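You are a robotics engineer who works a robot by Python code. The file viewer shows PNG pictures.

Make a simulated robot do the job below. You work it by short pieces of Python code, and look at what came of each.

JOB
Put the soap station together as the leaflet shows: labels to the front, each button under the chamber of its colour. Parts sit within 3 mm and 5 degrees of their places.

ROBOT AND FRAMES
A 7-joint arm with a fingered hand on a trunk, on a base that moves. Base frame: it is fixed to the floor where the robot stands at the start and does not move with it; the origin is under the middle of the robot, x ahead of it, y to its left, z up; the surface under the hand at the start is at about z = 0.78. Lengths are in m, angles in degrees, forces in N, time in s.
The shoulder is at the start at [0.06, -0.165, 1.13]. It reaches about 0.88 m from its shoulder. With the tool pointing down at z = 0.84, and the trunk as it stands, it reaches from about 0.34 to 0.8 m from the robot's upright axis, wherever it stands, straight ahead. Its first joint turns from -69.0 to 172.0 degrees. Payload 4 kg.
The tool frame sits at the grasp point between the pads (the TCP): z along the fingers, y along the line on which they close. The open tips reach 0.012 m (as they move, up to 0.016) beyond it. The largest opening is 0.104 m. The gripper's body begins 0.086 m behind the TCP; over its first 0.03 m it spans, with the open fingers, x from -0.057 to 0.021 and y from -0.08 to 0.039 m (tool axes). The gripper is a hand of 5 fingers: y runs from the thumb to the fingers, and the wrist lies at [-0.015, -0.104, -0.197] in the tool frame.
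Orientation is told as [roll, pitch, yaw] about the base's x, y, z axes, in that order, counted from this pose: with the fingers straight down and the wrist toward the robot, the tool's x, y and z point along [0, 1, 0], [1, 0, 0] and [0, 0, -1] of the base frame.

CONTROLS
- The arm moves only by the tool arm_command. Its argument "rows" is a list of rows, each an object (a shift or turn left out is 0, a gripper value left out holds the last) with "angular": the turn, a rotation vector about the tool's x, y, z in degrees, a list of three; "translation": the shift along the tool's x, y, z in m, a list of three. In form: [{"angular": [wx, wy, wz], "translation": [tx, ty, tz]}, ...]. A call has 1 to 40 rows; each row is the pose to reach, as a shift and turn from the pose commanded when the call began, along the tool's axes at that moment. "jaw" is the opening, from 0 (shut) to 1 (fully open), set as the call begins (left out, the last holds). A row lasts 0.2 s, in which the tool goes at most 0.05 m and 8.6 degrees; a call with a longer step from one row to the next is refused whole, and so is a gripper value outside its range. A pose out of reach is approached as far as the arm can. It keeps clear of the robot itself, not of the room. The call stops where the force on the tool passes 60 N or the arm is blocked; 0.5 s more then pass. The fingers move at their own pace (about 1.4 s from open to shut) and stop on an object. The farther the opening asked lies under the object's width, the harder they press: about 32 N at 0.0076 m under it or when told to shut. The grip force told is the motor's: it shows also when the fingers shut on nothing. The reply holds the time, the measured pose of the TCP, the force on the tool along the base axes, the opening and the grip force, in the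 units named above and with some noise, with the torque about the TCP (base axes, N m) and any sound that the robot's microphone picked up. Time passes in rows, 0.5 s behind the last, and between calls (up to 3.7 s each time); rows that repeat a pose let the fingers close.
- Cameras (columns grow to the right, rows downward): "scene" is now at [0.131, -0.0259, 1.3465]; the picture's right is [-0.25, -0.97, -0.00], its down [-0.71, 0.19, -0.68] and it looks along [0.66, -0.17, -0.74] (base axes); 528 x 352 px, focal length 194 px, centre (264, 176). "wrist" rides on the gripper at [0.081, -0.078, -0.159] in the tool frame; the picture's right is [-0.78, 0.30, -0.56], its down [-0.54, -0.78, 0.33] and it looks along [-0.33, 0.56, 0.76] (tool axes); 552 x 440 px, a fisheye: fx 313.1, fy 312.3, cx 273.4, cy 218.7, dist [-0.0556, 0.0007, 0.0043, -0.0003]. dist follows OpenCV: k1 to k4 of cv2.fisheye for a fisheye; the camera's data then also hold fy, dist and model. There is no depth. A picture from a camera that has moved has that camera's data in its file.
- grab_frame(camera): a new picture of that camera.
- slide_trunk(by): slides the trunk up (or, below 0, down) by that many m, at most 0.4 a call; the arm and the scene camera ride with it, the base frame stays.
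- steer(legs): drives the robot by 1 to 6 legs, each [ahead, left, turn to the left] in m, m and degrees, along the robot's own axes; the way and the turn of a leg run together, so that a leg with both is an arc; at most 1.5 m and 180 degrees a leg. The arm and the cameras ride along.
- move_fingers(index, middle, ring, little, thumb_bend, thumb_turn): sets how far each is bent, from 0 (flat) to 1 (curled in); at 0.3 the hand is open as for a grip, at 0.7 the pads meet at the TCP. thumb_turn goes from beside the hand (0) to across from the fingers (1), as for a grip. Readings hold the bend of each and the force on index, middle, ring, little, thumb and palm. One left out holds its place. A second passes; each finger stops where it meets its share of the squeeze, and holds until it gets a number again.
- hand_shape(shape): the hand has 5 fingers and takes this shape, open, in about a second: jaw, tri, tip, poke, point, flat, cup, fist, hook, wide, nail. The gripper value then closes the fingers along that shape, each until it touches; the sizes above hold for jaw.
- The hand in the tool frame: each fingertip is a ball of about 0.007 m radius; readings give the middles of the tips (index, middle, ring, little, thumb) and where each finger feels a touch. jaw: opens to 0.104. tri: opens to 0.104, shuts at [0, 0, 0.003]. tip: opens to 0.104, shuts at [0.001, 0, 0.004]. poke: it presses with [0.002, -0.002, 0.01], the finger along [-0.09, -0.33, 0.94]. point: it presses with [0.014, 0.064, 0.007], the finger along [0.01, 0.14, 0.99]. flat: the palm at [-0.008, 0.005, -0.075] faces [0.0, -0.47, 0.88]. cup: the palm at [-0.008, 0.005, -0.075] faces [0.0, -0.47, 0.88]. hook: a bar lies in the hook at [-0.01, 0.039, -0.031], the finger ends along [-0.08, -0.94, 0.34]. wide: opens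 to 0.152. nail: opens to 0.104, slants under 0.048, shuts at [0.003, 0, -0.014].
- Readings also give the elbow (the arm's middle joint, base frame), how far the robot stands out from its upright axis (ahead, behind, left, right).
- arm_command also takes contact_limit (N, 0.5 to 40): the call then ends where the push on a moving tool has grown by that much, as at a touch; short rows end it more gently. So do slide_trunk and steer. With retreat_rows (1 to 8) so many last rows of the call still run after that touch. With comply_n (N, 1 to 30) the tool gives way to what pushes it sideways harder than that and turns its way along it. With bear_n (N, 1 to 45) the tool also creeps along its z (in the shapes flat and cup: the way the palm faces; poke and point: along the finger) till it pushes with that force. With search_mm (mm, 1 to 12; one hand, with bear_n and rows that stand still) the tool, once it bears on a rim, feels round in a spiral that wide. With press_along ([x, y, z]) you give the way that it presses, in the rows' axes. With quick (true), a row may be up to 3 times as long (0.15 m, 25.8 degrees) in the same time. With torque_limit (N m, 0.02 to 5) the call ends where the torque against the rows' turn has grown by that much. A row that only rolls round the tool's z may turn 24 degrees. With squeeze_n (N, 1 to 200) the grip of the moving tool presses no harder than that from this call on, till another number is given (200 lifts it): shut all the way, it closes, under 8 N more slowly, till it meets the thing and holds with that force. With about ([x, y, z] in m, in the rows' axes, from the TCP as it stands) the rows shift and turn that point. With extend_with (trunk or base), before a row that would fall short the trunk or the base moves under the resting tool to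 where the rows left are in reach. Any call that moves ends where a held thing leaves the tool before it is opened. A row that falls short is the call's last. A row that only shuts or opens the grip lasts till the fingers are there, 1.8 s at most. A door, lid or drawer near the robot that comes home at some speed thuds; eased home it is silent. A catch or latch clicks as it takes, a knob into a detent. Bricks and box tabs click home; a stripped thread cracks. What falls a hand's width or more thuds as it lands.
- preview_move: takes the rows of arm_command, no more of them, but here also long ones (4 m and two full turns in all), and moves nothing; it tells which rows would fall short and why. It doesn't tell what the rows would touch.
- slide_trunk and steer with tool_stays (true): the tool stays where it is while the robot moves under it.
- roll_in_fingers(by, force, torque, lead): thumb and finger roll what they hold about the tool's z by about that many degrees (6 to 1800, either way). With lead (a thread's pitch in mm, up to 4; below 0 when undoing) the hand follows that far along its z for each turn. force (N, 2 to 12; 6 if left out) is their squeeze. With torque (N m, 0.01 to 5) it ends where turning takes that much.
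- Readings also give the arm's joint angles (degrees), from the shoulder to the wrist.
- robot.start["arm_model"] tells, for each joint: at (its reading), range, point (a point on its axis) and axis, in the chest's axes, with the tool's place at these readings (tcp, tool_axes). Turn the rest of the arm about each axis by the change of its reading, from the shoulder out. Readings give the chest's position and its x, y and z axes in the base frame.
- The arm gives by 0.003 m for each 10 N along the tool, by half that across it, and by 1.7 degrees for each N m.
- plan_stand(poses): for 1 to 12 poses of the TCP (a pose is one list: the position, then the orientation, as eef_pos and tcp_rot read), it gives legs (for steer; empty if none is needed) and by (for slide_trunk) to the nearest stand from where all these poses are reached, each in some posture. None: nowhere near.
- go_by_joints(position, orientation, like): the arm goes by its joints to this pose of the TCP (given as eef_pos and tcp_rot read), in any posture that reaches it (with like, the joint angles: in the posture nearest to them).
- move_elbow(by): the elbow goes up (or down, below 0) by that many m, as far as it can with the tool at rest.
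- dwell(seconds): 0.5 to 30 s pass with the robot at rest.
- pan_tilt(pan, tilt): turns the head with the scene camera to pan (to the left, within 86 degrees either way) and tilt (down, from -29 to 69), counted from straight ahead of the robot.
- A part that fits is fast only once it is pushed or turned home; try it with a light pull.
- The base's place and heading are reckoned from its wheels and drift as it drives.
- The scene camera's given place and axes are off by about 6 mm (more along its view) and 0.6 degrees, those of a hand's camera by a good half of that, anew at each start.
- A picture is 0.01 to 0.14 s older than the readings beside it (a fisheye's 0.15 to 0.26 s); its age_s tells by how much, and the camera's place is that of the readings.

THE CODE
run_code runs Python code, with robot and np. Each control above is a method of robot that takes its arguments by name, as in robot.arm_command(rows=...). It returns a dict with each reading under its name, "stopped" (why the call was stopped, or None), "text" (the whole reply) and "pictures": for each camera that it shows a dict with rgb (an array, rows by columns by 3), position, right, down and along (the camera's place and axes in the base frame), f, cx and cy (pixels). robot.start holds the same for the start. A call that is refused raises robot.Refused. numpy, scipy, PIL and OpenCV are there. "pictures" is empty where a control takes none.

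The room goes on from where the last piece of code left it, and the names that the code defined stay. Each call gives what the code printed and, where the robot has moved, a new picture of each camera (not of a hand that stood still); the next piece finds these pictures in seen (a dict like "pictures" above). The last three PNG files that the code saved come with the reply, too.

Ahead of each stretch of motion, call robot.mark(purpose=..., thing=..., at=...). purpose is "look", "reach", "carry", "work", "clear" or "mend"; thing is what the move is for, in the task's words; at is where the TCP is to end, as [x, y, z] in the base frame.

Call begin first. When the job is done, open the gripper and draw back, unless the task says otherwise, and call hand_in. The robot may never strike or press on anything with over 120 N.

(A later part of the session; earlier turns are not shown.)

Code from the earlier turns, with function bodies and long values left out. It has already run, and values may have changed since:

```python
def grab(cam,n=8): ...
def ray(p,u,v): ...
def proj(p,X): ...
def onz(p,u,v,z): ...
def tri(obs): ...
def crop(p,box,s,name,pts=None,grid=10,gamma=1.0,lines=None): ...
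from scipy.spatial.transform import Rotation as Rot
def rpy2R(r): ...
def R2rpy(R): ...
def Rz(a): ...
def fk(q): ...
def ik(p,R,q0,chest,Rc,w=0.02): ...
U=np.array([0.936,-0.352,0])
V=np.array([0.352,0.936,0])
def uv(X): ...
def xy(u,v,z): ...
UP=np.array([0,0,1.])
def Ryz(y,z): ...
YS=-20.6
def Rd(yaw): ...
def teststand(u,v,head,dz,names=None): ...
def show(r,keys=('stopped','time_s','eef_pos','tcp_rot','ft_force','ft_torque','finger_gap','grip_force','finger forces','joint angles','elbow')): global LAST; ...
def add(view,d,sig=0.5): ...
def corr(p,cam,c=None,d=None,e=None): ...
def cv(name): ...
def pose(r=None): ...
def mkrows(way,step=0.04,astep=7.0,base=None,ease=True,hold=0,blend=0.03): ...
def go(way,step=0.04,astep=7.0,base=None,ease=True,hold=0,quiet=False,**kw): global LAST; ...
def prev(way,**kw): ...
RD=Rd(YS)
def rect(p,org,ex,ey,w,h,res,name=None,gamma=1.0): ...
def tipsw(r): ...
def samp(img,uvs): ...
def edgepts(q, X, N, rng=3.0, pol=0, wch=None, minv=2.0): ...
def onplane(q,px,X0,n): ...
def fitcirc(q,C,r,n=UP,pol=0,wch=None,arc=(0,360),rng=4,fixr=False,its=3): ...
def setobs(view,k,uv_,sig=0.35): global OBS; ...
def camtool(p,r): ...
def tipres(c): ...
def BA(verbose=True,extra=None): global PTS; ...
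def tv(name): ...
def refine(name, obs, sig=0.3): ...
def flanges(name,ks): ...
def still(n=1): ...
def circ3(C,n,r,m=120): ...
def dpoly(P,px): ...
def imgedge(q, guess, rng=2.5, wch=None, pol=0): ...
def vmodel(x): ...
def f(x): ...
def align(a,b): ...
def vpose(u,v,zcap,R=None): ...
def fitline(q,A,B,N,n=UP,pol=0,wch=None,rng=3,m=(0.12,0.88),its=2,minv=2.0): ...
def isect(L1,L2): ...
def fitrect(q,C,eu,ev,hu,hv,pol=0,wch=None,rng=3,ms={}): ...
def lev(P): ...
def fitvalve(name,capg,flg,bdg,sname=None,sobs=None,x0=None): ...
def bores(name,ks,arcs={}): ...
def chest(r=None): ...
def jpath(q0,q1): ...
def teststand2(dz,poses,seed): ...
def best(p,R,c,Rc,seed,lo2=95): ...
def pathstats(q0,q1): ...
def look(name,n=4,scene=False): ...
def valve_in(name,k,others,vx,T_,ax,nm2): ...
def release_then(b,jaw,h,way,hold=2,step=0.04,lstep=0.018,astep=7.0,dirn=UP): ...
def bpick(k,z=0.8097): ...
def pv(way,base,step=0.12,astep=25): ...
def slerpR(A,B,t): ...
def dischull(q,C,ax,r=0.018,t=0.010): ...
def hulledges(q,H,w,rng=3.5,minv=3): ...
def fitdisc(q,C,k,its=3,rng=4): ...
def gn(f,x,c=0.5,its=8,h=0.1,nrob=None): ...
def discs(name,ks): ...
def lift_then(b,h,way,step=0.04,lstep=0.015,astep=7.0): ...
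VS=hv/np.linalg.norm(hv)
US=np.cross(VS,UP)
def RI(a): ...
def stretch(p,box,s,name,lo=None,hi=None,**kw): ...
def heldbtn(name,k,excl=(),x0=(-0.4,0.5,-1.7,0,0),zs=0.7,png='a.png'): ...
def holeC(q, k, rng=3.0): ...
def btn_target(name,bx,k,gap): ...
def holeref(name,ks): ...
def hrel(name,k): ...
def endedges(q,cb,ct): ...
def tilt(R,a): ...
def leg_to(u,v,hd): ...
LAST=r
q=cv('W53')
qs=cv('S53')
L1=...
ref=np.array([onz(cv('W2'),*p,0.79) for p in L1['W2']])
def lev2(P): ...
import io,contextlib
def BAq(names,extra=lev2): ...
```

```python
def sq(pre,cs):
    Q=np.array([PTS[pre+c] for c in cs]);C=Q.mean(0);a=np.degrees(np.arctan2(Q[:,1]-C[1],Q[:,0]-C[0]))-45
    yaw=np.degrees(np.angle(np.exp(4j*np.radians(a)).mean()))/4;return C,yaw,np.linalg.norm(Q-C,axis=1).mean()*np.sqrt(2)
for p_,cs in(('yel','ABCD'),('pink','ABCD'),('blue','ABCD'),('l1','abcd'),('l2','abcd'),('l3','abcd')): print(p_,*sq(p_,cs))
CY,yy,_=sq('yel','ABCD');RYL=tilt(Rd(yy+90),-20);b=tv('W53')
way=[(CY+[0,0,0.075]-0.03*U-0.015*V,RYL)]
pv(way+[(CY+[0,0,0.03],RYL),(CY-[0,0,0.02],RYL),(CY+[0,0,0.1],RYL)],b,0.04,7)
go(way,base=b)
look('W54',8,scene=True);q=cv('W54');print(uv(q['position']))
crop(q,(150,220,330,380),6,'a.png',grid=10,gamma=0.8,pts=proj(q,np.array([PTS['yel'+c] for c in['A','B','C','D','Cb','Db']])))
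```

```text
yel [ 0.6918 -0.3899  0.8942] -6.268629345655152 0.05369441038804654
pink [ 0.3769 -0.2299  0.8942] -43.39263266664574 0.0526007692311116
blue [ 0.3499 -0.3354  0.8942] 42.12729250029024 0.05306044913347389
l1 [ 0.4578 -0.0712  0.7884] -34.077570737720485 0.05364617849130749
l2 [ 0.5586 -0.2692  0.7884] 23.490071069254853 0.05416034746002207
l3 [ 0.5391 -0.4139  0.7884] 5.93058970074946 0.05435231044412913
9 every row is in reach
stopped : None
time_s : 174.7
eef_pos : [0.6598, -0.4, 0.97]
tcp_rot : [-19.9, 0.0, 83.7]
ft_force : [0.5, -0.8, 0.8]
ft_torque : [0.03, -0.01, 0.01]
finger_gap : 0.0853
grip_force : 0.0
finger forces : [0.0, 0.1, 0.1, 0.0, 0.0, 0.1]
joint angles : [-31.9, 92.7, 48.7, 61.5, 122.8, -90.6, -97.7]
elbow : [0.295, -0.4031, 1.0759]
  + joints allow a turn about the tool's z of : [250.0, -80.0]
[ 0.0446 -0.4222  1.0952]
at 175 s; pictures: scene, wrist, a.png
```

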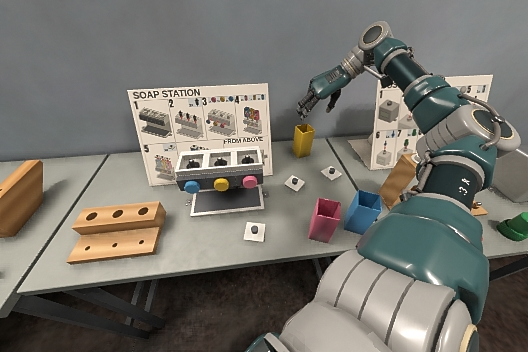

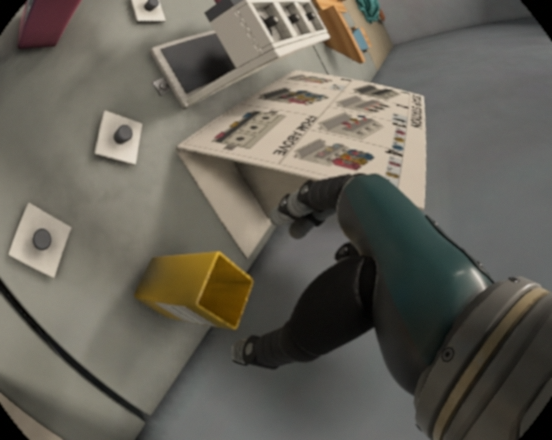

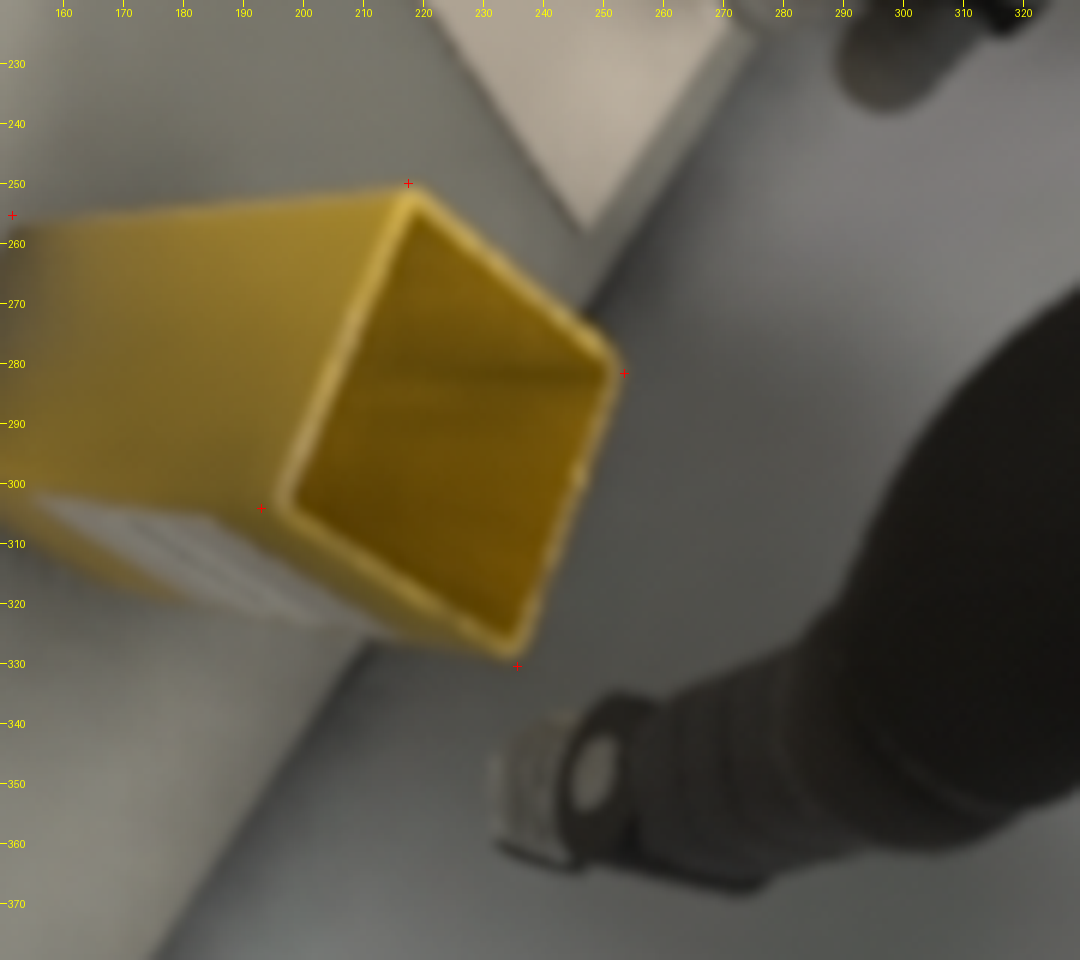

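```python
add('W54',{'yelD':(218,250.3),'yelA':(253.4,279.5),'yelB':(236,330),'yelC':(194.3,303.7),'k2':(123,133.3),'k3':(42,238.7)},0.6)
crop(q,(0,95,170,290),5,'a.png',grid=10,pts=proj(q,np.array([PTS[k] for k in PTS if k[:2] in('l2','l3','k2','k3')])))
BAq(['yelA','yelB','yelC','yelD','k2','k3'])
CY,yy,s_=sq('yel','ABCD');print(CY,yy,s_);b=tv('W54')
YP=np.degrees(np.arctan2(US[1],US[0]));B2=PTS['bore2']
for tl in(20,14,8):
    R1=tilt(Rd(yy+90),-tl);R2=tilt(Rd(YP),-tl);g=CY-[0,0,0.02]
    print(tl);pv([(CY+[0,0,0.03],R1),(g,R1),(g+[0,0,0.06],R1),(xy(0.07,-0.2,1.03),slerpR(R1,R2,0.45)),(np.r_[B2[:2],1.06]-0.04*V,slerpR(R1,R2,0.95)),(np.r_[B2[:2],1.06],R2),(np.r_[B2[:2],1.015],R2)],b,0.04,8)
```

```text
cal {'scene': array([ 6.9365,  1.8929,  4.1485, -0.0984,  0.1465, -0.0555]), 'wrist': array([-0.6597, -3.1653, -6.858 ,  0.1261,  0.2252,  0.1583])} {0: array([ 2.9225,  3.2639, -0.0042]), 1: array([0., 0., 0.]), 2: array([-1.034 , -0.6212,  0.0433]), 3: array([-1.8786,  6.5691, -0.05  ])} 
sd [1.12 1.19 0.86 0.11 0.1  0.08 0.4  0.43 0.55 0.09 0.08 0.06 0.82 0.84
 0.11 0.44 0.37 0.09 0.87 0.89 0.14] 
tips [-0.6 -0.  -0.4 -1.2  1.   0.6  1.   2.1 -0.9  0.8  0.4  1.8 -0.4 -0.2]
S53 rms 0.28 ve [ 0.2   0.06 -0.04  0.03 -0.02  0.02] []
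W53 rms 0.3 ve [ 0.02  0.02 -0.   -0.   -0.03  0.06] []
k2 [ 0.559  -0.2694  0.8009] [ 0.0212 -0.2297  0.8009] [0.9 0.8 1.1]
k3 [ 0.54   -0.4141  0.8009] [ 0.0544 -0.3717  0.8009] [1.2 0.9 1.2]
yelA [ 0.7199 -0.3656  0.8945] [ 0.2057 -0.263   0.8945] [1.4 1.  0.8]
yelB [ 0.7158 -0.4186  0.8944] [ 0.2205 -0.3141  0.8944] [1.4 0.9 0.8]
yelC [ 0.6616 -0.4132  0.8945] [ 0.1678 -0.3282  0.8945] [1.2 0.9 0.8]
yelD [ 0.6678 -0.3605  0.8944] [ 0.1551 -0.2767  0.8944] [1.2 0.9 0.8]

[ 0.6913 -0.3895  0.8945] -5.5992231442700735 0.05328212925001761
20
19 every row is in reach
14
19 every row is in reach
8
19 every row is in reach
at 175 s; pictures: scene, wrist, a.png
```

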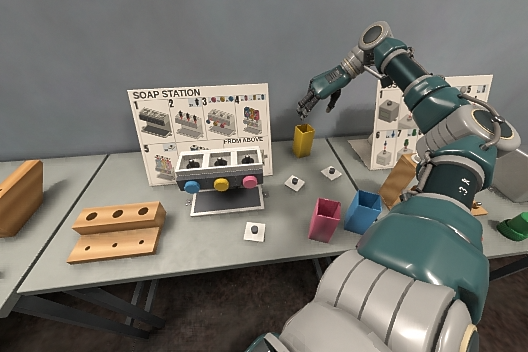

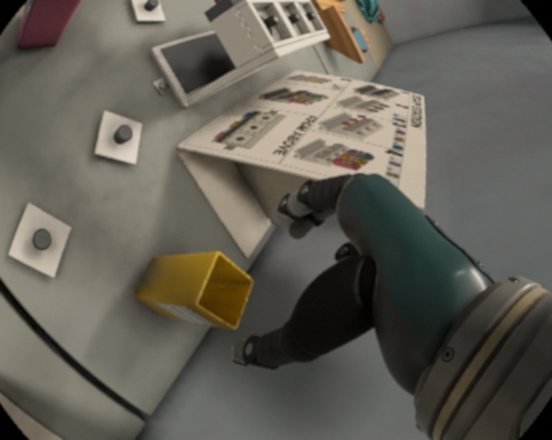

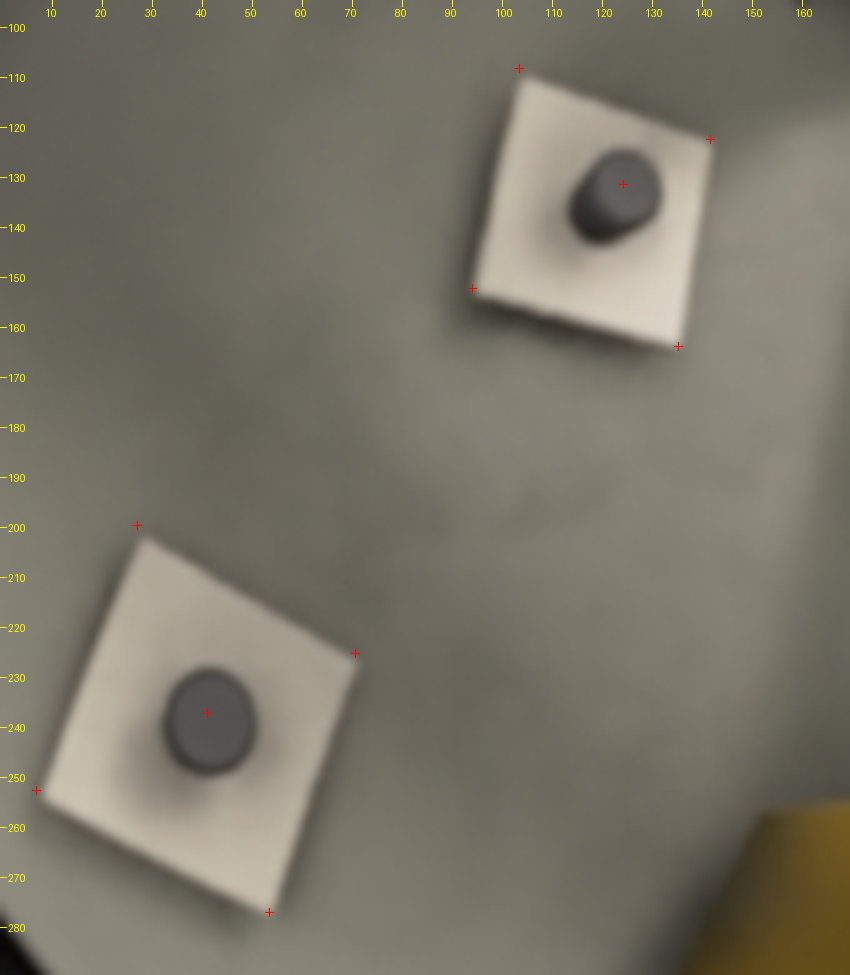

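```python
setobs('W54','k2',(125,131.5),0.6)
add('W54',{'l2c':(104,109.3),'l2d':(142.3,123),'l2a':(135.6,164.5),'l2b':(93.8,153),'l3c':(28.3,201.5),'l3d':(71.5,227),'l3a':(54.3,278),'l3b':(7.5,254)},0.6)
BAq(['k2','k3']);CY,yy,s_=sq('yel','ABCD');b=tv('W54')
TL=12;R1=tilt(Rd(yy+90),-TL);g=CY-[0,0,0.018]
robot.mark(purpose='reach',thing='yellow chamber',at=g.tolist())
go([(CY+[0,0,0.03],R1),(g,R1)],base=b,step=0.02,jaw=0.72);print(LAST['fingertips'])
def boxlines(q,C,Rb,w=0.0528,h=0.110):
    c=[C+Rb@np.array([sx*w/2,sy*w/2,0]) for sx,sy in((1,1),(1,-1),(-1,-1),(-1,1))];dn=Rb@np.array([0,0,-h])
    seg=lambda a,b_:proj(q,a+np.linspace(0,1,12)[:,None]*(b_-a))
    return [seg(c[i],c[(i+1)%4]) for i in range(4)]+[seg(x,x+dn) for x in c]+[seg(c[i]+dn,c[(i+1)%4]+dn) for i in range(4)]
look('W55',6);q=cv('W55')
crop(q,(150,190,350,370),5,'a.png',grid=10,gamma=0.7,lines=boxlines(q,CY,Rz(yy)))
```

```text
cal {'scene': array([ 6.906 ,  1.7849,  4.1439, -0.1055,  0.1466, -0.0515]), 'wrist': array([-0.6272, -3.2244, -6.8967,  0.1178,  0.2174,  0.1507])} {0: array([ 2.8738,  3.2386, -0.0116]), 1: array([0., 0., 0.]), 2: array([-1.0326, -0.6059,  0.0449]), 3: array([-2.0324,  6.574 , -0.0606])} 
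sd [1.11 1.18 0.86 0.11 0.1  0.08 0.4  0.43 0.55 0.08 0.08 0.06 0.82 0.84
 0.11 0.44 0.37 0.09 0.86 0.88 0.13] 
tips [-0.6  0.  -0.4 -1.1  1.   0.6  1.   2.2 -0.9  0.8  0.4  1.8 -0.4 -0.2]
S53 rms 0.29 ve [ 0.25  0.04 -0.05  0.03 -0.02  0.02] []
W53 rms 0.29 ve [ 0.13 -0.02  0.03 -0.   -0.04  0.06] []
k2 [ 0.5587 -0.2684  0.8022] [ 0.0205 -0.2288  0.8022] [0.9 0.8 1.1]
k3 [ 0.5396 -0.4142  0.8022] [ 0.054  -0.372   0.8022] [1.1 0.9 1.1]

stopped : None
time_s : 177.1
eef_pos : [0.6935, -0.3959, 0.877]
tcp_rot : [-12.2, 0.3, 84.8]
ft_force : [0.3, -0.6, 0.2]
ft_torque : [-0.02, -0.01, -0.01]
finger_gap : 0.0772
grip_force : 0.1
finger forces : [0.0, 0.1, 0.0, 0.0, 0.0, 0.1]
joint angles : [-57.3, 105.3, 42.3, 46.1, 145.4, -83.8, -111.4]
elbow : [0.3559, -0.374, 1.1026]
  + joints allow a turn about the tool's z of : [270.0, -20.0]
[[0.0085, 0.0442, 0.0044], [-0.0094, 0.0455, 0.0041], [-0.0241, -0.007, -0.0551], [-0.0365, -0.009, -0.0624], [-0.0004, -0.0452, 0.0026]]
at 177 s; pictures: scene, wrist, a.png
```

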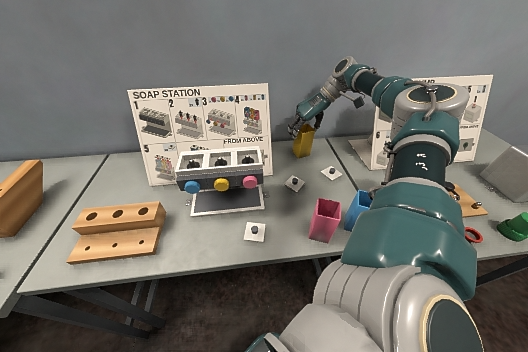

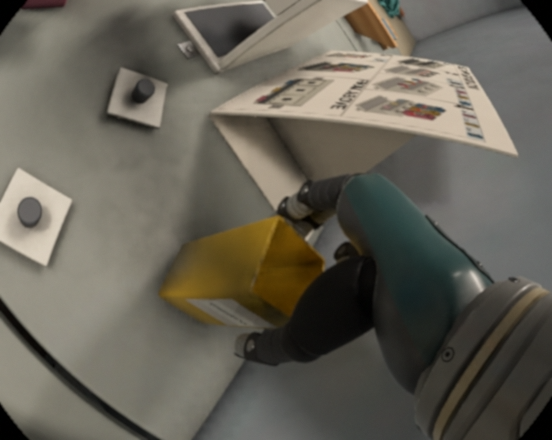

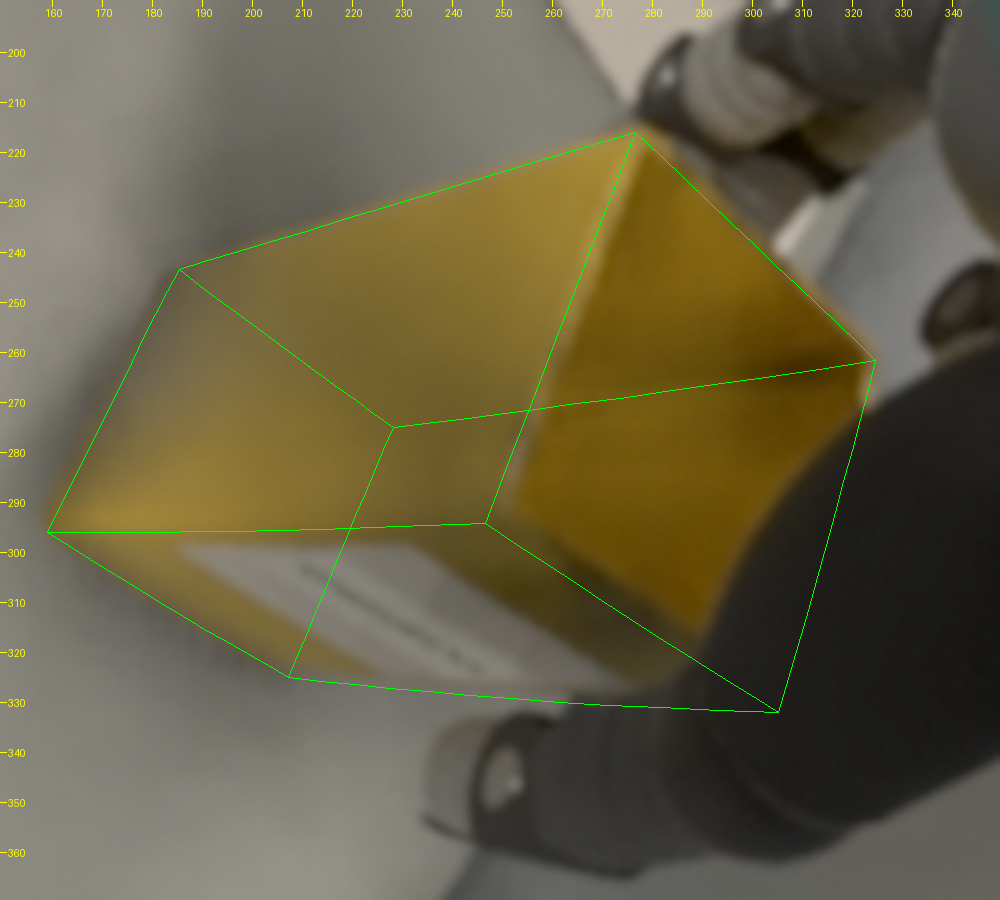

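```python
r=robot.arm_command(rows=still(6),jaw=0.0,squeeze_n=16);show(r);print(r['fingertips'])
look('W56',4);b=tv('W56');R2=tilt(Rd(YP),-TL)
if min(r['finger forces'][0]+r['finger forces'][1],r['finger forces'][4])>6:
    robot.mark(purpose='carry',thing='yellow chamber',at=np.r_[B2[:2],1.021].tolist())
    rows=lift_then(b,0.04,[(xy(0.13,-0.27,0.99),slerpR(R1,R2,0.15)),(xy(0.05,-0.19,1.055),slerpR(R1,R2,0.5)),(np.r_[B2[:2],1.062]-0.04*V,slerpR(R1,R2,0.95)),(np.r_[B2[:2],1.056],R2)],astep=6.5)
    print(len(rows),robot.preview_move(rows=rows)['text'])
    r=robot.arm_command(rows=rows);show(r);print(r['fingertips'])
    look('W57',8,scene=True);q=cv('W57');t,R=tv('W57');Rb=R@tilt(np.eye(3),TL)@RD.T@Rz(YS);Cb=t+Rb@[0,0,0.018]
    crop(q,(100,170,350,380),4,'a.png',grid=10,gamma=0.7,lines=boxlines(q,Cb,Rb),pts=proj(q,np.array([PTS[k] for k in('c1','c2','c3','p1BL','p1BR','p2BL','p2BR','topFL','topFR')])))
    qs=cv('S57');crop(qs,(165,85,275,200),9,'b.png',grid=5,lines=boxlines(qs,Cb,Rb))
```

```text
stopped : None
time_s : 179.8
eef_pos : [0.6934, -0.3961, 0.8767]
tcp_rot : [-12.2, 0.3, 84.8]
ft_force : [0.3, 0.6, -0.4]
ft_torque : [-0.03, -0.02, -0.03]
finger_gap : 0.0462
grip_force : 15.9
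finger forces : [8.0, 8.3, 0.0, 0.0, 16.3, 0.1]
joint angles : [-57.3, 105.3, 42.3, 46.1, 145.4, -83.8, -111.5]
elbow : [0.3559, -0.374, 1.1026]
  + mean force : [0.13, -0.06, 0.13]
  + touch : [[0.0086, 0.023, 0.0034], [-0.0086, 0.0226, 0.0042], None, None, [0.0001, -0.0304, 0.0033]]
  + joints allow a turn about the tool's z of : [270.0, -20.0]
[[0.0089, 0.0277, 0.0035], [-0.0095, 0.0261, 0.0042], [-0.0252, -0.0075, -0.0611], [-0.0355, -0.0067, -0.0675], [-0.0004, -0.0354, 0.0027]]
22 every row is in reach
fingertips at the last pose, as now bent (base frame): [[0.633, -0.055, 1.051], [0.627, -0.071, 1.055], [0.595, -0.061, 1.123], [0.592, -0.07, 1.131], [0.571, -0.041, 1.054]]
stopped : None
time_s : 185.2
eef_pos : [0.6056, -0.0524, 1.055]
tcp_rot : [-11.8, 0.2, -20.1]
ft_force : [0.6, 0.7, -0.5]
ft_torque : [0.01, 0.01, 0.04]
finger_gap : 0.046
grip_force : 16.3
finger forces : [8.0, 8.0, 0.1, 0.0, 16.3, 0.0]
joint angles : [-33.8, 131.6, 56.7, 114.1, 88.6, -97.5, 83.1]
elbow : [0.3853, -0.2792, 1.2532]
  + touch : [[0.0089, 0.0225, 0.0045], [-0.0088, 0.0221, 0.0035], None, None, [0.0017, -0.0319, 0.0026]]
  + joints allow a turn about the tool's z of : [40.0, -170.0]
[[0.0089, 0.0277, 0.0035], [-0.0095, 0.0261, 0.0042], [-0.0257, -0.0042, -0.0662], [-0.0365, -0.0066, -0.0708], [0.0008, -0.0363, 0.0025]]
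at 185 s; pictures: scene, wrist, a.png, b.png
```

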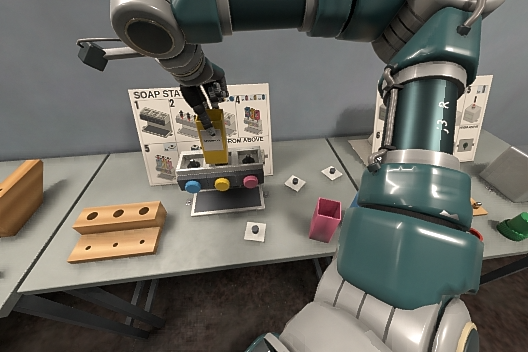

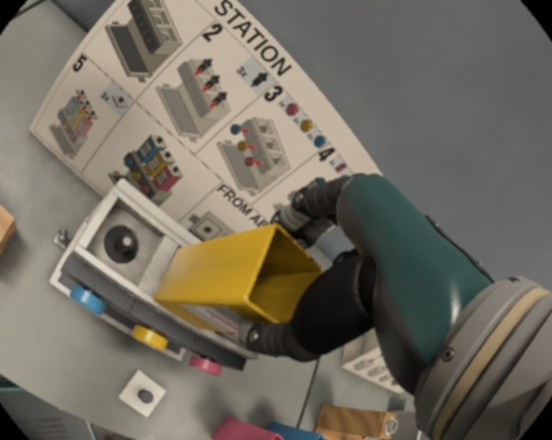

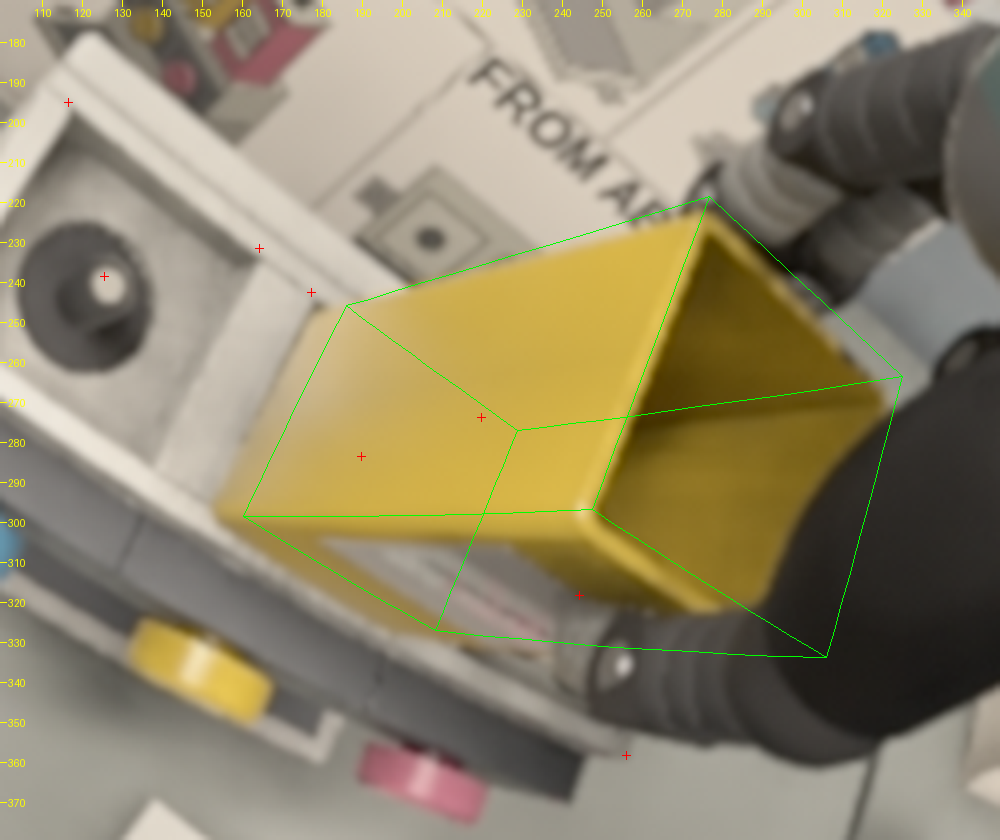

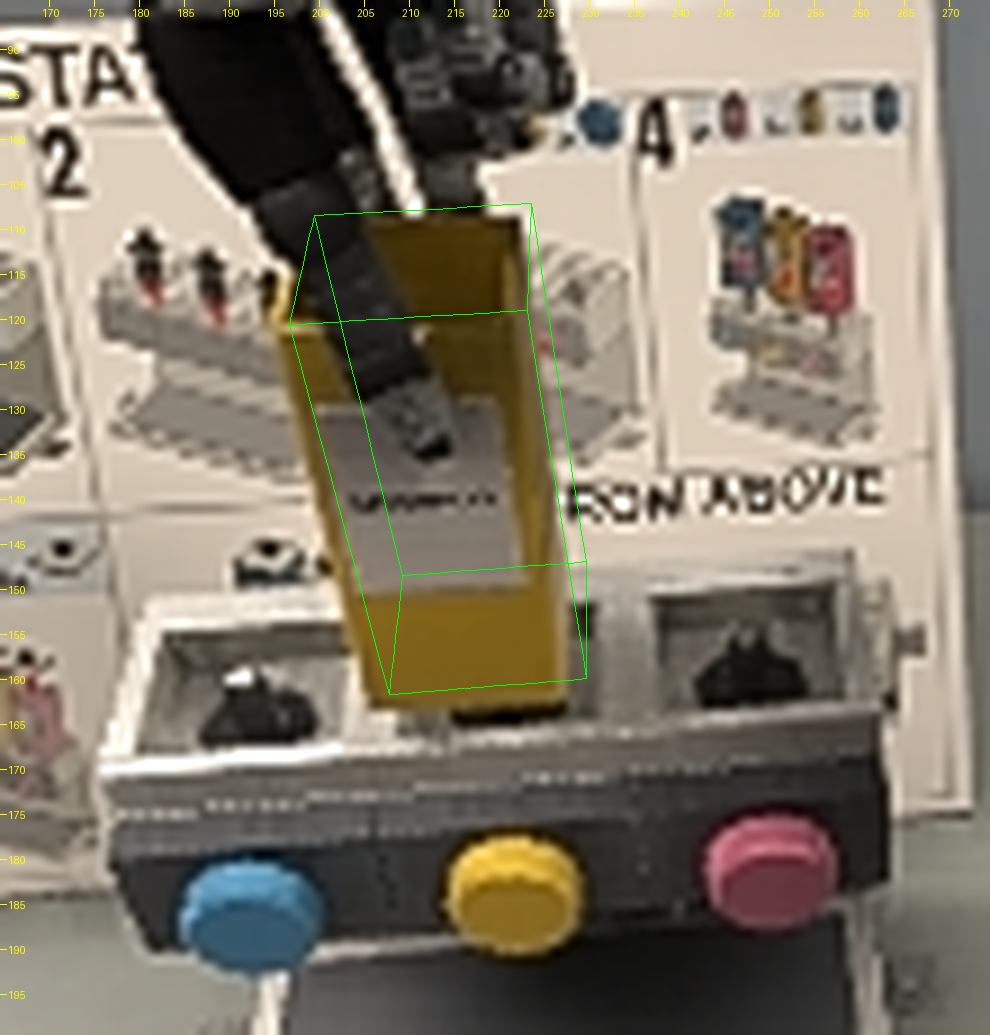

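```python
CW={'y':[0.4,0.6,-1],'b':[-1,0.2,0.8],'p':[1,-1,0]}
W_=0.0530;H_=0.110;WT=0.002
def boxedges(C,Rb,col):
    # Rb columns: depth (back), left, up ; C top centre
    P=lambda a,b_,z,ins=0:C+Rb@np.array([a*(W_/2-ins),b_*(W_/2-ins),z])
    d,l,u_=Rb.T;c=-np.array(CW[col]);br=np.ones(3)/3;E={}
    for nm,(a,b_) in dict(BL=(1,1),BR=(1,-1),FR=(-1,-1),FL=(-1,1)).items():
        E['v'+nm]=(P(a,b_,-0.004,0.0004),P(a,b_,-H_+0.004,0.0004),(a*d+b_*l)/1.414,c)
    for nm,(p1,p2,n) in dict(B=((1,1),(1,-1),d),R=((1,-1),(-1,-1),-l),F=((-1,-1),(-1,1),-d),L=((-1,1),(1,1),l)).items():
        E['b'+nm]=(P(*p1,-H_),P(*p2,-H_),-u_,c);E['t'+nm]=(P(*p1,0),P(*p2,0),u_,c);E['i'+nm]=(P(*p1,0,WT),P(*p2,0,WT),n,br)
    return E
def linedist(q,A,B,px):
    n=np.cross(A-q['position'],B-q['position']);n/=np.linalg.norm(n)
    return RAYS(q,px)@n*q['f']
def RAYS(q,px): return np.array([ray(q,u,v) for u,v in px]) if len(px) else np.zeros((0,3))
def fitbox(specs,C,Rb,col,prior=(5,5,2,3,3,3),rngs=(7,3,2),png=None):
    C0=C.copy();Rb0=Rb.copy();x=np.zeros(6)
    md=lambda x:(C0+Rb0@x[:3]/1000,Rb0@Rot.from_rotvec(np.radians(x[3:])).as_matrix())
    for rng in rngs:
        E=boxedges(*md(x),col);meas=[]
        for q,edges,sg,sc in specs:
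            for nm,(t0,t1) in edges.items():
                A,B,N,w=E[nm];t=np.linspace(t0,t1,12)
                if nm[0]=='v':
                    vd=(A+B)/2-q['position'];s_=np.cross(vd,B-A);N=s_*np.sign(s_@N);N/=np.linalg.norm(N)
                px=edgepts(q,A+t[:,None]*(B-A),np.tile(N,(12,1)),max(rng*sc,1.5),wch=w,minv=1.5);meas.append((q,nm,px,RAYS(q,px),sg))
        def f(x):
            E=boxedges(*md(x),col);r=[]
            for q,nm,px,D,sg in meas:
                n=np.cross(E[nm][0]-q['position'],E[nm][1]-q['position']);r.append(D@n/np.linalg.norm(n)*q['f']/sg)
            return np.r_[np.concatenate(r),x/np.array(prior)]
        nr=sum(len(m[2]) for m in meas);x=gn(f,x,0.8,its=6,h=0.05,nrob=nr)
    r=f(x);i=0;out=[]
    for q,nm,px,D,sg in meas: out.append(f'{nm}:{np.median(r[i:i+len(px)])*sg:.1f}({len(px)})' if len(px) else nm+':-');i+=len(px)
    J=np.array([(f(x+0.05*e)-f(x-0.05*e))/0.1 for e in np.eye(6)]).T
    print('box',x.round(1),'sd',np.sqrt(np.diag(np.linalg.inv(J.T@J))).round(1),' '.join(out))
    C,Rb=md(x)
    if png:
        for (q,_,_,_),(box,s,nm) in zip(specs,png): crop(q,box,s,nm,gamma=0.7,lines=boxlines(q,C,Rb,W_),pts=np.concatenate([m[2] for m in meas if m[0] is q]))
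    return C,Rb
RS=np.array([US,VS,UP]).T
def boxrep(C,Rb,k):
    bot=C-Rb[:,2]*H_;print('top',(RS.T@(C-PTS[k])*1000).round(1),'bottom',(RS.T@(bot-PTS[k])*1000).round(1),'rot',Rot.from_matrix(RS.T@Rb).as_rotvec(degrees=True).round(1))
def valveobs(q,i):
    F=PTS[f'bore{i}']+[0,0,0.003];C,r_,px,e=fitcirc(q,F,0.0172,pol=1,rng=5);o=[(F,proj(q,C))]
    Cc,rc,px,e2=fitcirc(q,PTS[f'c{i}']+C-F,0.0035,pol=-1,rng=3);o.append((PTS[f'c{i}'],proj(q,Cc)));print('valve',i,((C-F)*1000).round(1),round(r_*2000,1),round(e,2),((Cc-PTS[f'c{i}'])*1000).round(1));return o
def pocketobs(q,i,off=0):
    c=np.r_[PTS[f'bore{i}'][:2],PTS['p1BL'][2]]+off;cs,px,e=fitrect(q,c,US,VS,.0278,.0278,pol=1,rng=3);return cs,px,e
q=cv('W57');o=valveobs(q,1);refine('W57',o,0.4);q=cv('W57')
cs,px,e=pocketobs(q,1);print({k:(RS.T@(v-PTS['bore1'])*1000).round(1)[:2] for k,v in cs.items()},e)
refine('S57',[(PTS[k],p) for k,p in{'topFL':(175.5,171),'topFR':(263.2,163.3),'tiFR':(261,205.5),'c1':(191,159.8)}.items()],0.5)
qs=cv('S57');t,R=tv('W57');Rb=R@tilt(np.eye(3),TL)@RD.T@Rz(YS);Cb=t+Rb@[-0.0045,0,0.018]
WE={'vBL':(.05,.95),'bL':(.15,.85),'bF':(.25,.9),'iL':(.1,.9),'iF':(.55,.9),'iB':(.1,.8)}
SE={'vFL':(.1,.9),'vFR':(.3,.9),'bF':(.1,.9),'tB':(.45,.9)}
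Cb,Rb=fitbox([(q,WE,1.0,1),(qs,SE,0.8,0.45)],Cb,Rb,'y',png=[((130,200,350,360),5,'a.png'),((185,95,245,175),11,'b.png')]);boxrep(Cb,Rb,'bore2')
```

```text
valve 1 [-0.8 -1.1  0. ] 34.4 0.1 [-1.7 -1.3  0. ]
W57 ve [ 0.92  0.84  0.    0.05 -0.05  0.03] res px [-0.1  0.4 -0.1 -0.7]
{'BL': array([28. , 27.7]), 'BR': array([ 28. , -27.6]), 'FR': array([-27.7, -27.4]), 'FL': array([-27.8,  27.6])} [np.float64(0.0), np.float64(0.09), np.float64(0.04), np.float64(0.01)]
S57 ve [ 0.19  0.17  0.07  0.   -0.03  0.03] res px [-0.3  0.1 -0.3  0.   0.1 -0.3  0.2  0. ]
box [ 0.4  1.6 -0.1  2.6  0.5 -1.4] sd [0.2 0.3 0.4 0.2 0.1 0.5] vBL:-0.5(12) bL:-0.4(12) bF:0.1(12) iL:-0.1(12) iF:-0.1(12) iB:-0.7(10) vFL:0.1(12) vFR:-1.3(6) bF:-0.8(12) tB:-0.2(12)
top [ -7.4   2.1 146.7] bottom [-8.2  7.3 36.8] rot [ 2.7  0.4 -1.3]
at 185 s; pictures: a.png, b.png
```

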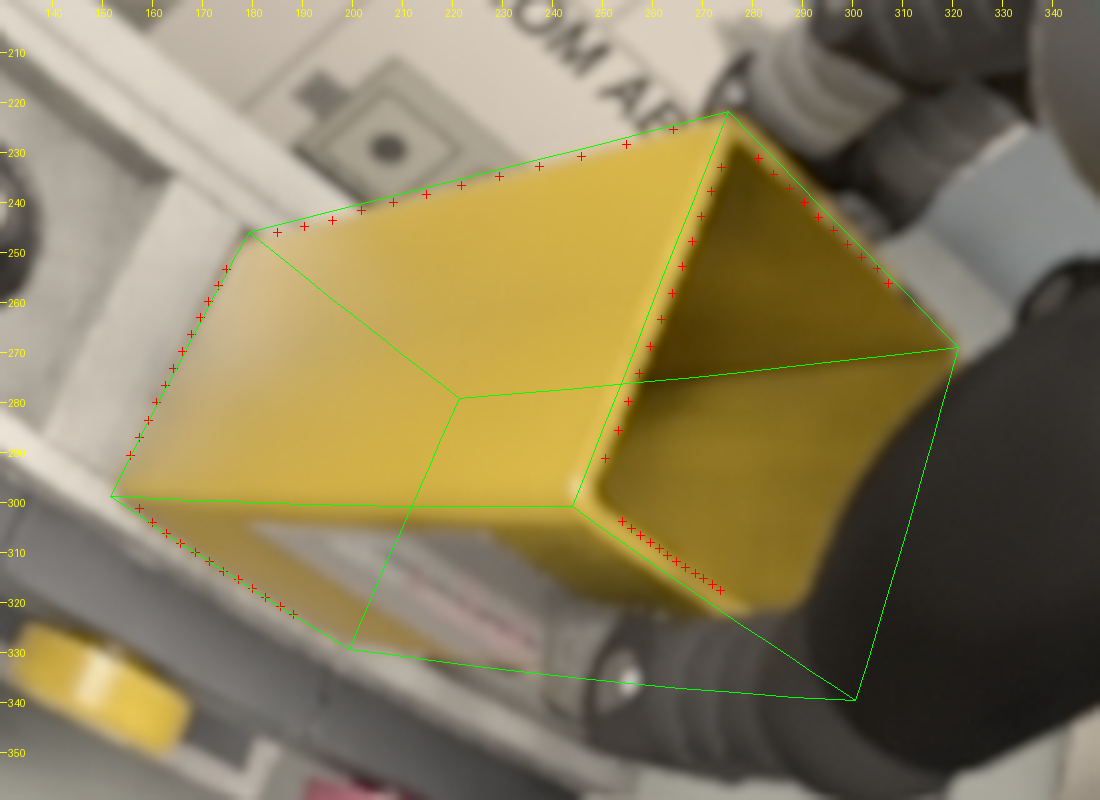

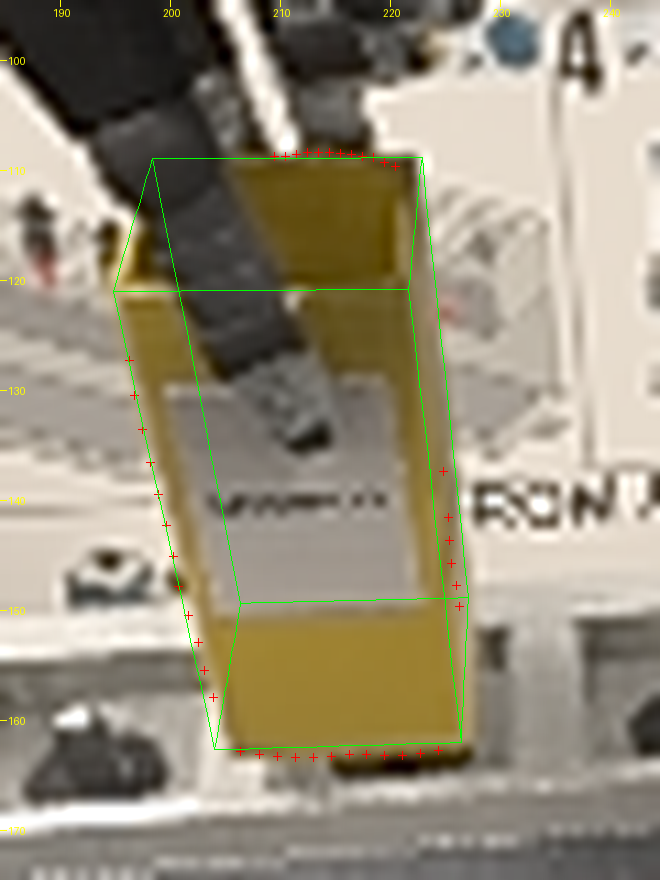

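```python
W_=0.052
Cb,Rb=fitbox([(q,WE,1.0,1),(qs,SE,1.0,0.45)],Cb,Rb,'y',rngs=(3,2));boxrep(Cb,Rb,'bore2')
def box_target(name,Cb,Rb,k,zrel):
    t,R=tv(name);D=RS@Rb.T;Ct=PTS[k]+[0,0,zrel+H_]
    return (t,R),(Ct+D@(t-Cb),D@R),(R.T@(Cb-t),R.T@Rb)
b,tg,inh=box_target('W57',Cb,Rb,'bore2',0.027)
go([tg],base=b,step=0.006,astep=2)
def boxlook(name,k,col,vi,WE_,SE_=None,png=True):
    look(name,8,scene=True);q=cv(name);refine(name,valveobs(q,vi),0.4);q=cv(name);t,R=tv(name);sp=[(q,WE_,1.0,1)];pn=[((130,200,350,360),5,'a.png')]
    if SE_:
        qs=cv('S'+name[1:]);sp.append((qs,SE_,1.0,0.45));c=proj(qs,PTS[k]).round().astype(int);pn.append(((c[0]-35,c[1]-70,c[0]+35,c[1]+15),11,'b.png'))
    C,Rb=fitbox(sp,t+R@inh[0],R@inh[1],col,prior=(2,2,1,1.5,1.5,1.5),rngs=(4,2),png=pn if png else None);boxrep(C,Rb,k);return C,Rb
Cb,Rb=boxlook('W58','bore2','y',1,WE)
qs=cv('S58');crop(qs,(185,95,245,175),11,'b.png',gamma=0.7,lines=boxlines(qs,Cb,Rb,W_),pts=proj(qs,np.array([PTS[k] for k in('p2BL','p2BR','c1')])))
```

```text
box [-0.8  1.3  1.  -0.1 -0.1  0. ] sd [0.3 0.3 0.4 0.2 0.1 0.5] vBL:-0.1(12) bL:-0.2(12) bF:-0.0(12) iL:-0.0(12) iF:-0.2(12) iB:-1.2(9) vFL:-0.2(12) vFR:- bF:-1.1(12) tB:-0.0(12)
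top [ -8.2   3.4 147.8] bottom [-8.8  8.4 37.9] rot [ 2.6  0.3 -1.3]
stopped : None
time_s : 186.5
eef_pos : [0.6115, -0.0601, 1.0456]
tcp_rot : [-14.5, 0.0, -18.6]
ft_force : [0.2, 0.2, -1.3]
ft_torque : [0.01, -0.05, 0.02]
finger_gap : 0.046
grip_force : 15.7
finger forces : [8.0, 8.1, 0.0, 0.0, 16.3, 0.0]
joint angles : [-34.7, 131.9, 55.2, 114.0, 86.8, -97.0, 80.7]
elbow : [0.3859, -0.2798, 1.2466]
  + touch : [[0.0092, 0.0231, 0.0042], [-0.0094, 0.0222, 0.0034], None, None, [0.0008, -0.0314, 0.0027]]
  + joints allow a turn about the tool's z of : [40.0, -170.0]
valve 1 [0.3 0.1 0. ] 34.7 0.09 [-0.4 -0.1  0. ]
W58 ve [ 0.08  0.02  0.04 -0.    0.    0.  ] res px [-0.   0.5  0.  -0.4]
box [-0.5  0.7  0.9  0.   0.1 -0.2] sd [0.3 0.4 0.5 0.2 0.2 0.5] vBL:-0.3(12) bL:-0.2(12) bF:0.0(12) iL:-0.1(12) iF:-0.1(12) iB:-0.9(8)
top [ -0.3   1.  139.5] bottom [-0.8  0.8 29.5] rot [-0.1  0.3 -0.1]
at 186 s; pictures: scene, wrist, a.png, b.png
```

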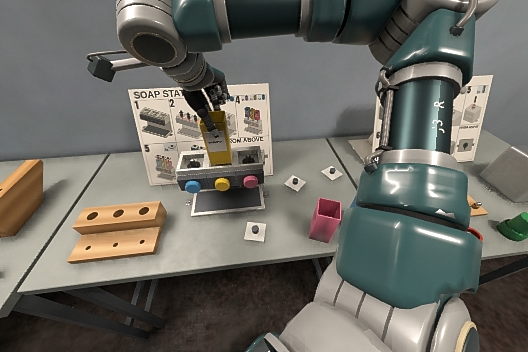

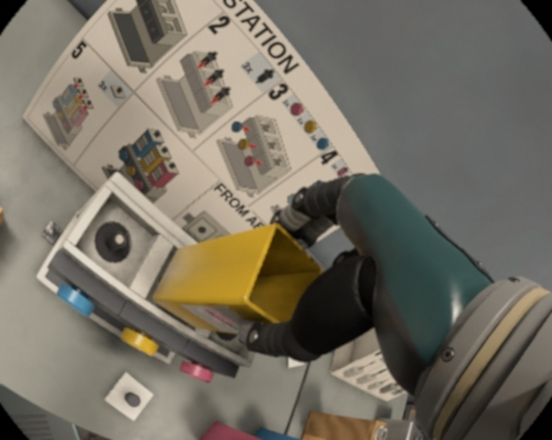

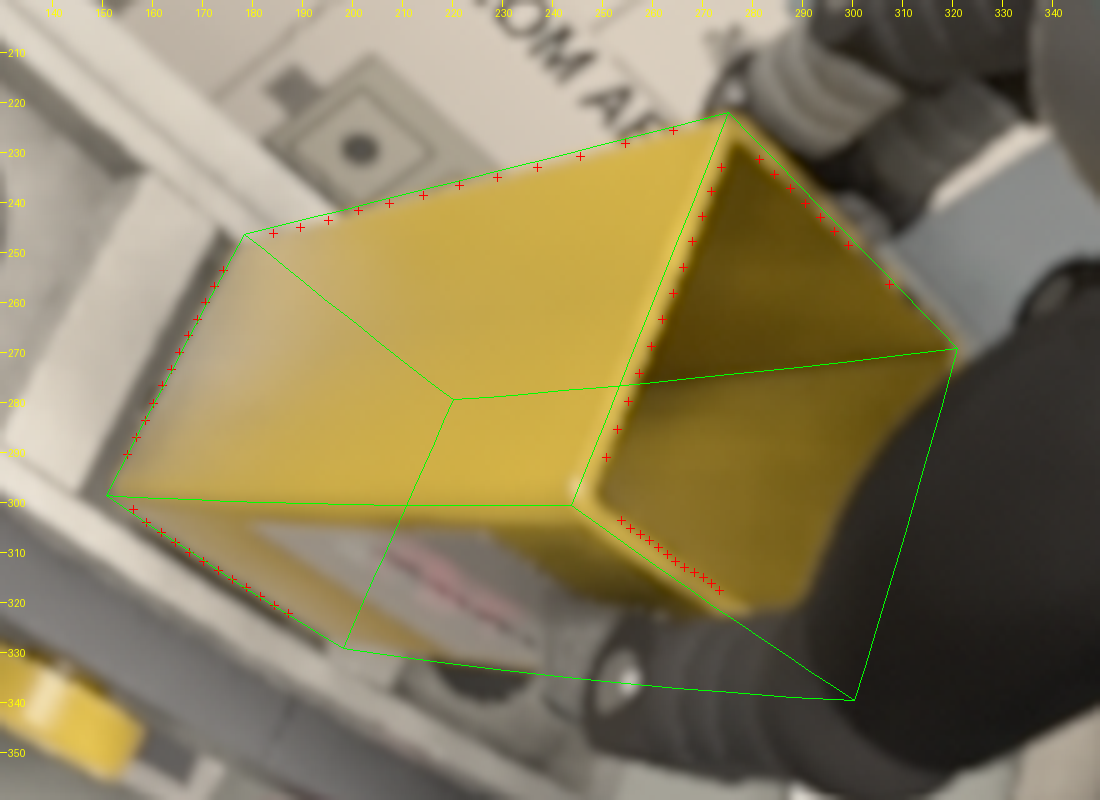

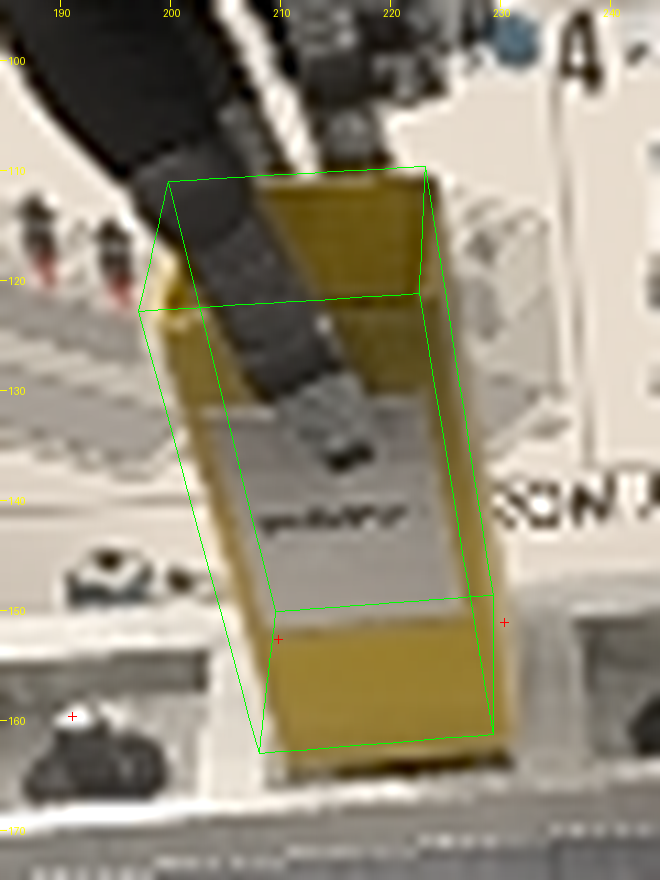

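```python
b=tv('W58');d=0.0007*VS+0.0002*US
go([(b[0]+d-[0,0,0.002],b[1]),(b[0]+d-[0,0,0.028],b[1])],base=b,step=0.004,contact_limit=4)
Cb,Rb=boxlook('W59','bore2','y',1,{k:v for k,v in WE.items() if k[0]!='b'})
print('moved',RS.T@(tv('W59')[0]-b[0])*1000)
qs=cv('S59');crop(qs,(185,105,245,185),11,'b.png',gamma=0.7,lines=boxlines(qs,Cb,Rb,W_),pts=proj(qs,np.array([PTS[k] for k in('p2BL','p2BR','c1')])))
```

```text
stopped : stopped in row 4: the force on the tool changed by as much as was asked; the commanded pose now lies on the row's line, as far along as the tool got
time_s : 187.8
eef_pos : [0.6124, -0.0596, 1.0416]
tcp_rot : [-14.4, 0.0, -18.7]
ft_force : [-1.0, 0.4, -1.0]
ft_torque : [-0.01, 0.04, 0.03]
finger_gap : 0.046
grip_force : 16.2
finger forces : [8.2, 8.0, 0.0, 0.1, 16.4, 0.1]
joint angles : [-34.9, 131.9, 54.8, 114.2, 86.6, -96.5, 81.2]
elbow : [0.3858, -0.2807, 1.2471]
  + touch : [[0.0085, 0.0221, 0.0037], [-0.009, 0.0219, 0.0044], None, None, [-0.0003, -0.0323, 0.0032]]
  + joints allow a turn about the tool's z of : [40.0, -170.0]
  + stopped in row 4 : the force on the tool changed by as much as was asked; the commanded pose now lies on the row's line, as far along as the tool got
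valve 1 [-1.4  0.1  0. ] 34.8 0.09 [-2.2  0.   0. ]
W59 ve [ 1.34  0.03  0.26 -0.01 -0.06  0.02] res px [-0.   0.4  0.1 -0.6]
box [-0.1 -0.3  0.7 -0.7 -1.2  0.5] sd [0.5 0.6 0.7 0.5 0.6 0.6] vBL:0.0(12) iL:0.0(12) iF:-0.1(12) iB:-0.1(10)
top [  0.3   0.1 134.6] bottom [ 2.1 -1.2 24.6] rot [-0.7 -0.9  0.5]
moved [ 0.1185  0.143  -4.7986]
at 188 s; pictures: scene, wrist, a.png, b.png
```

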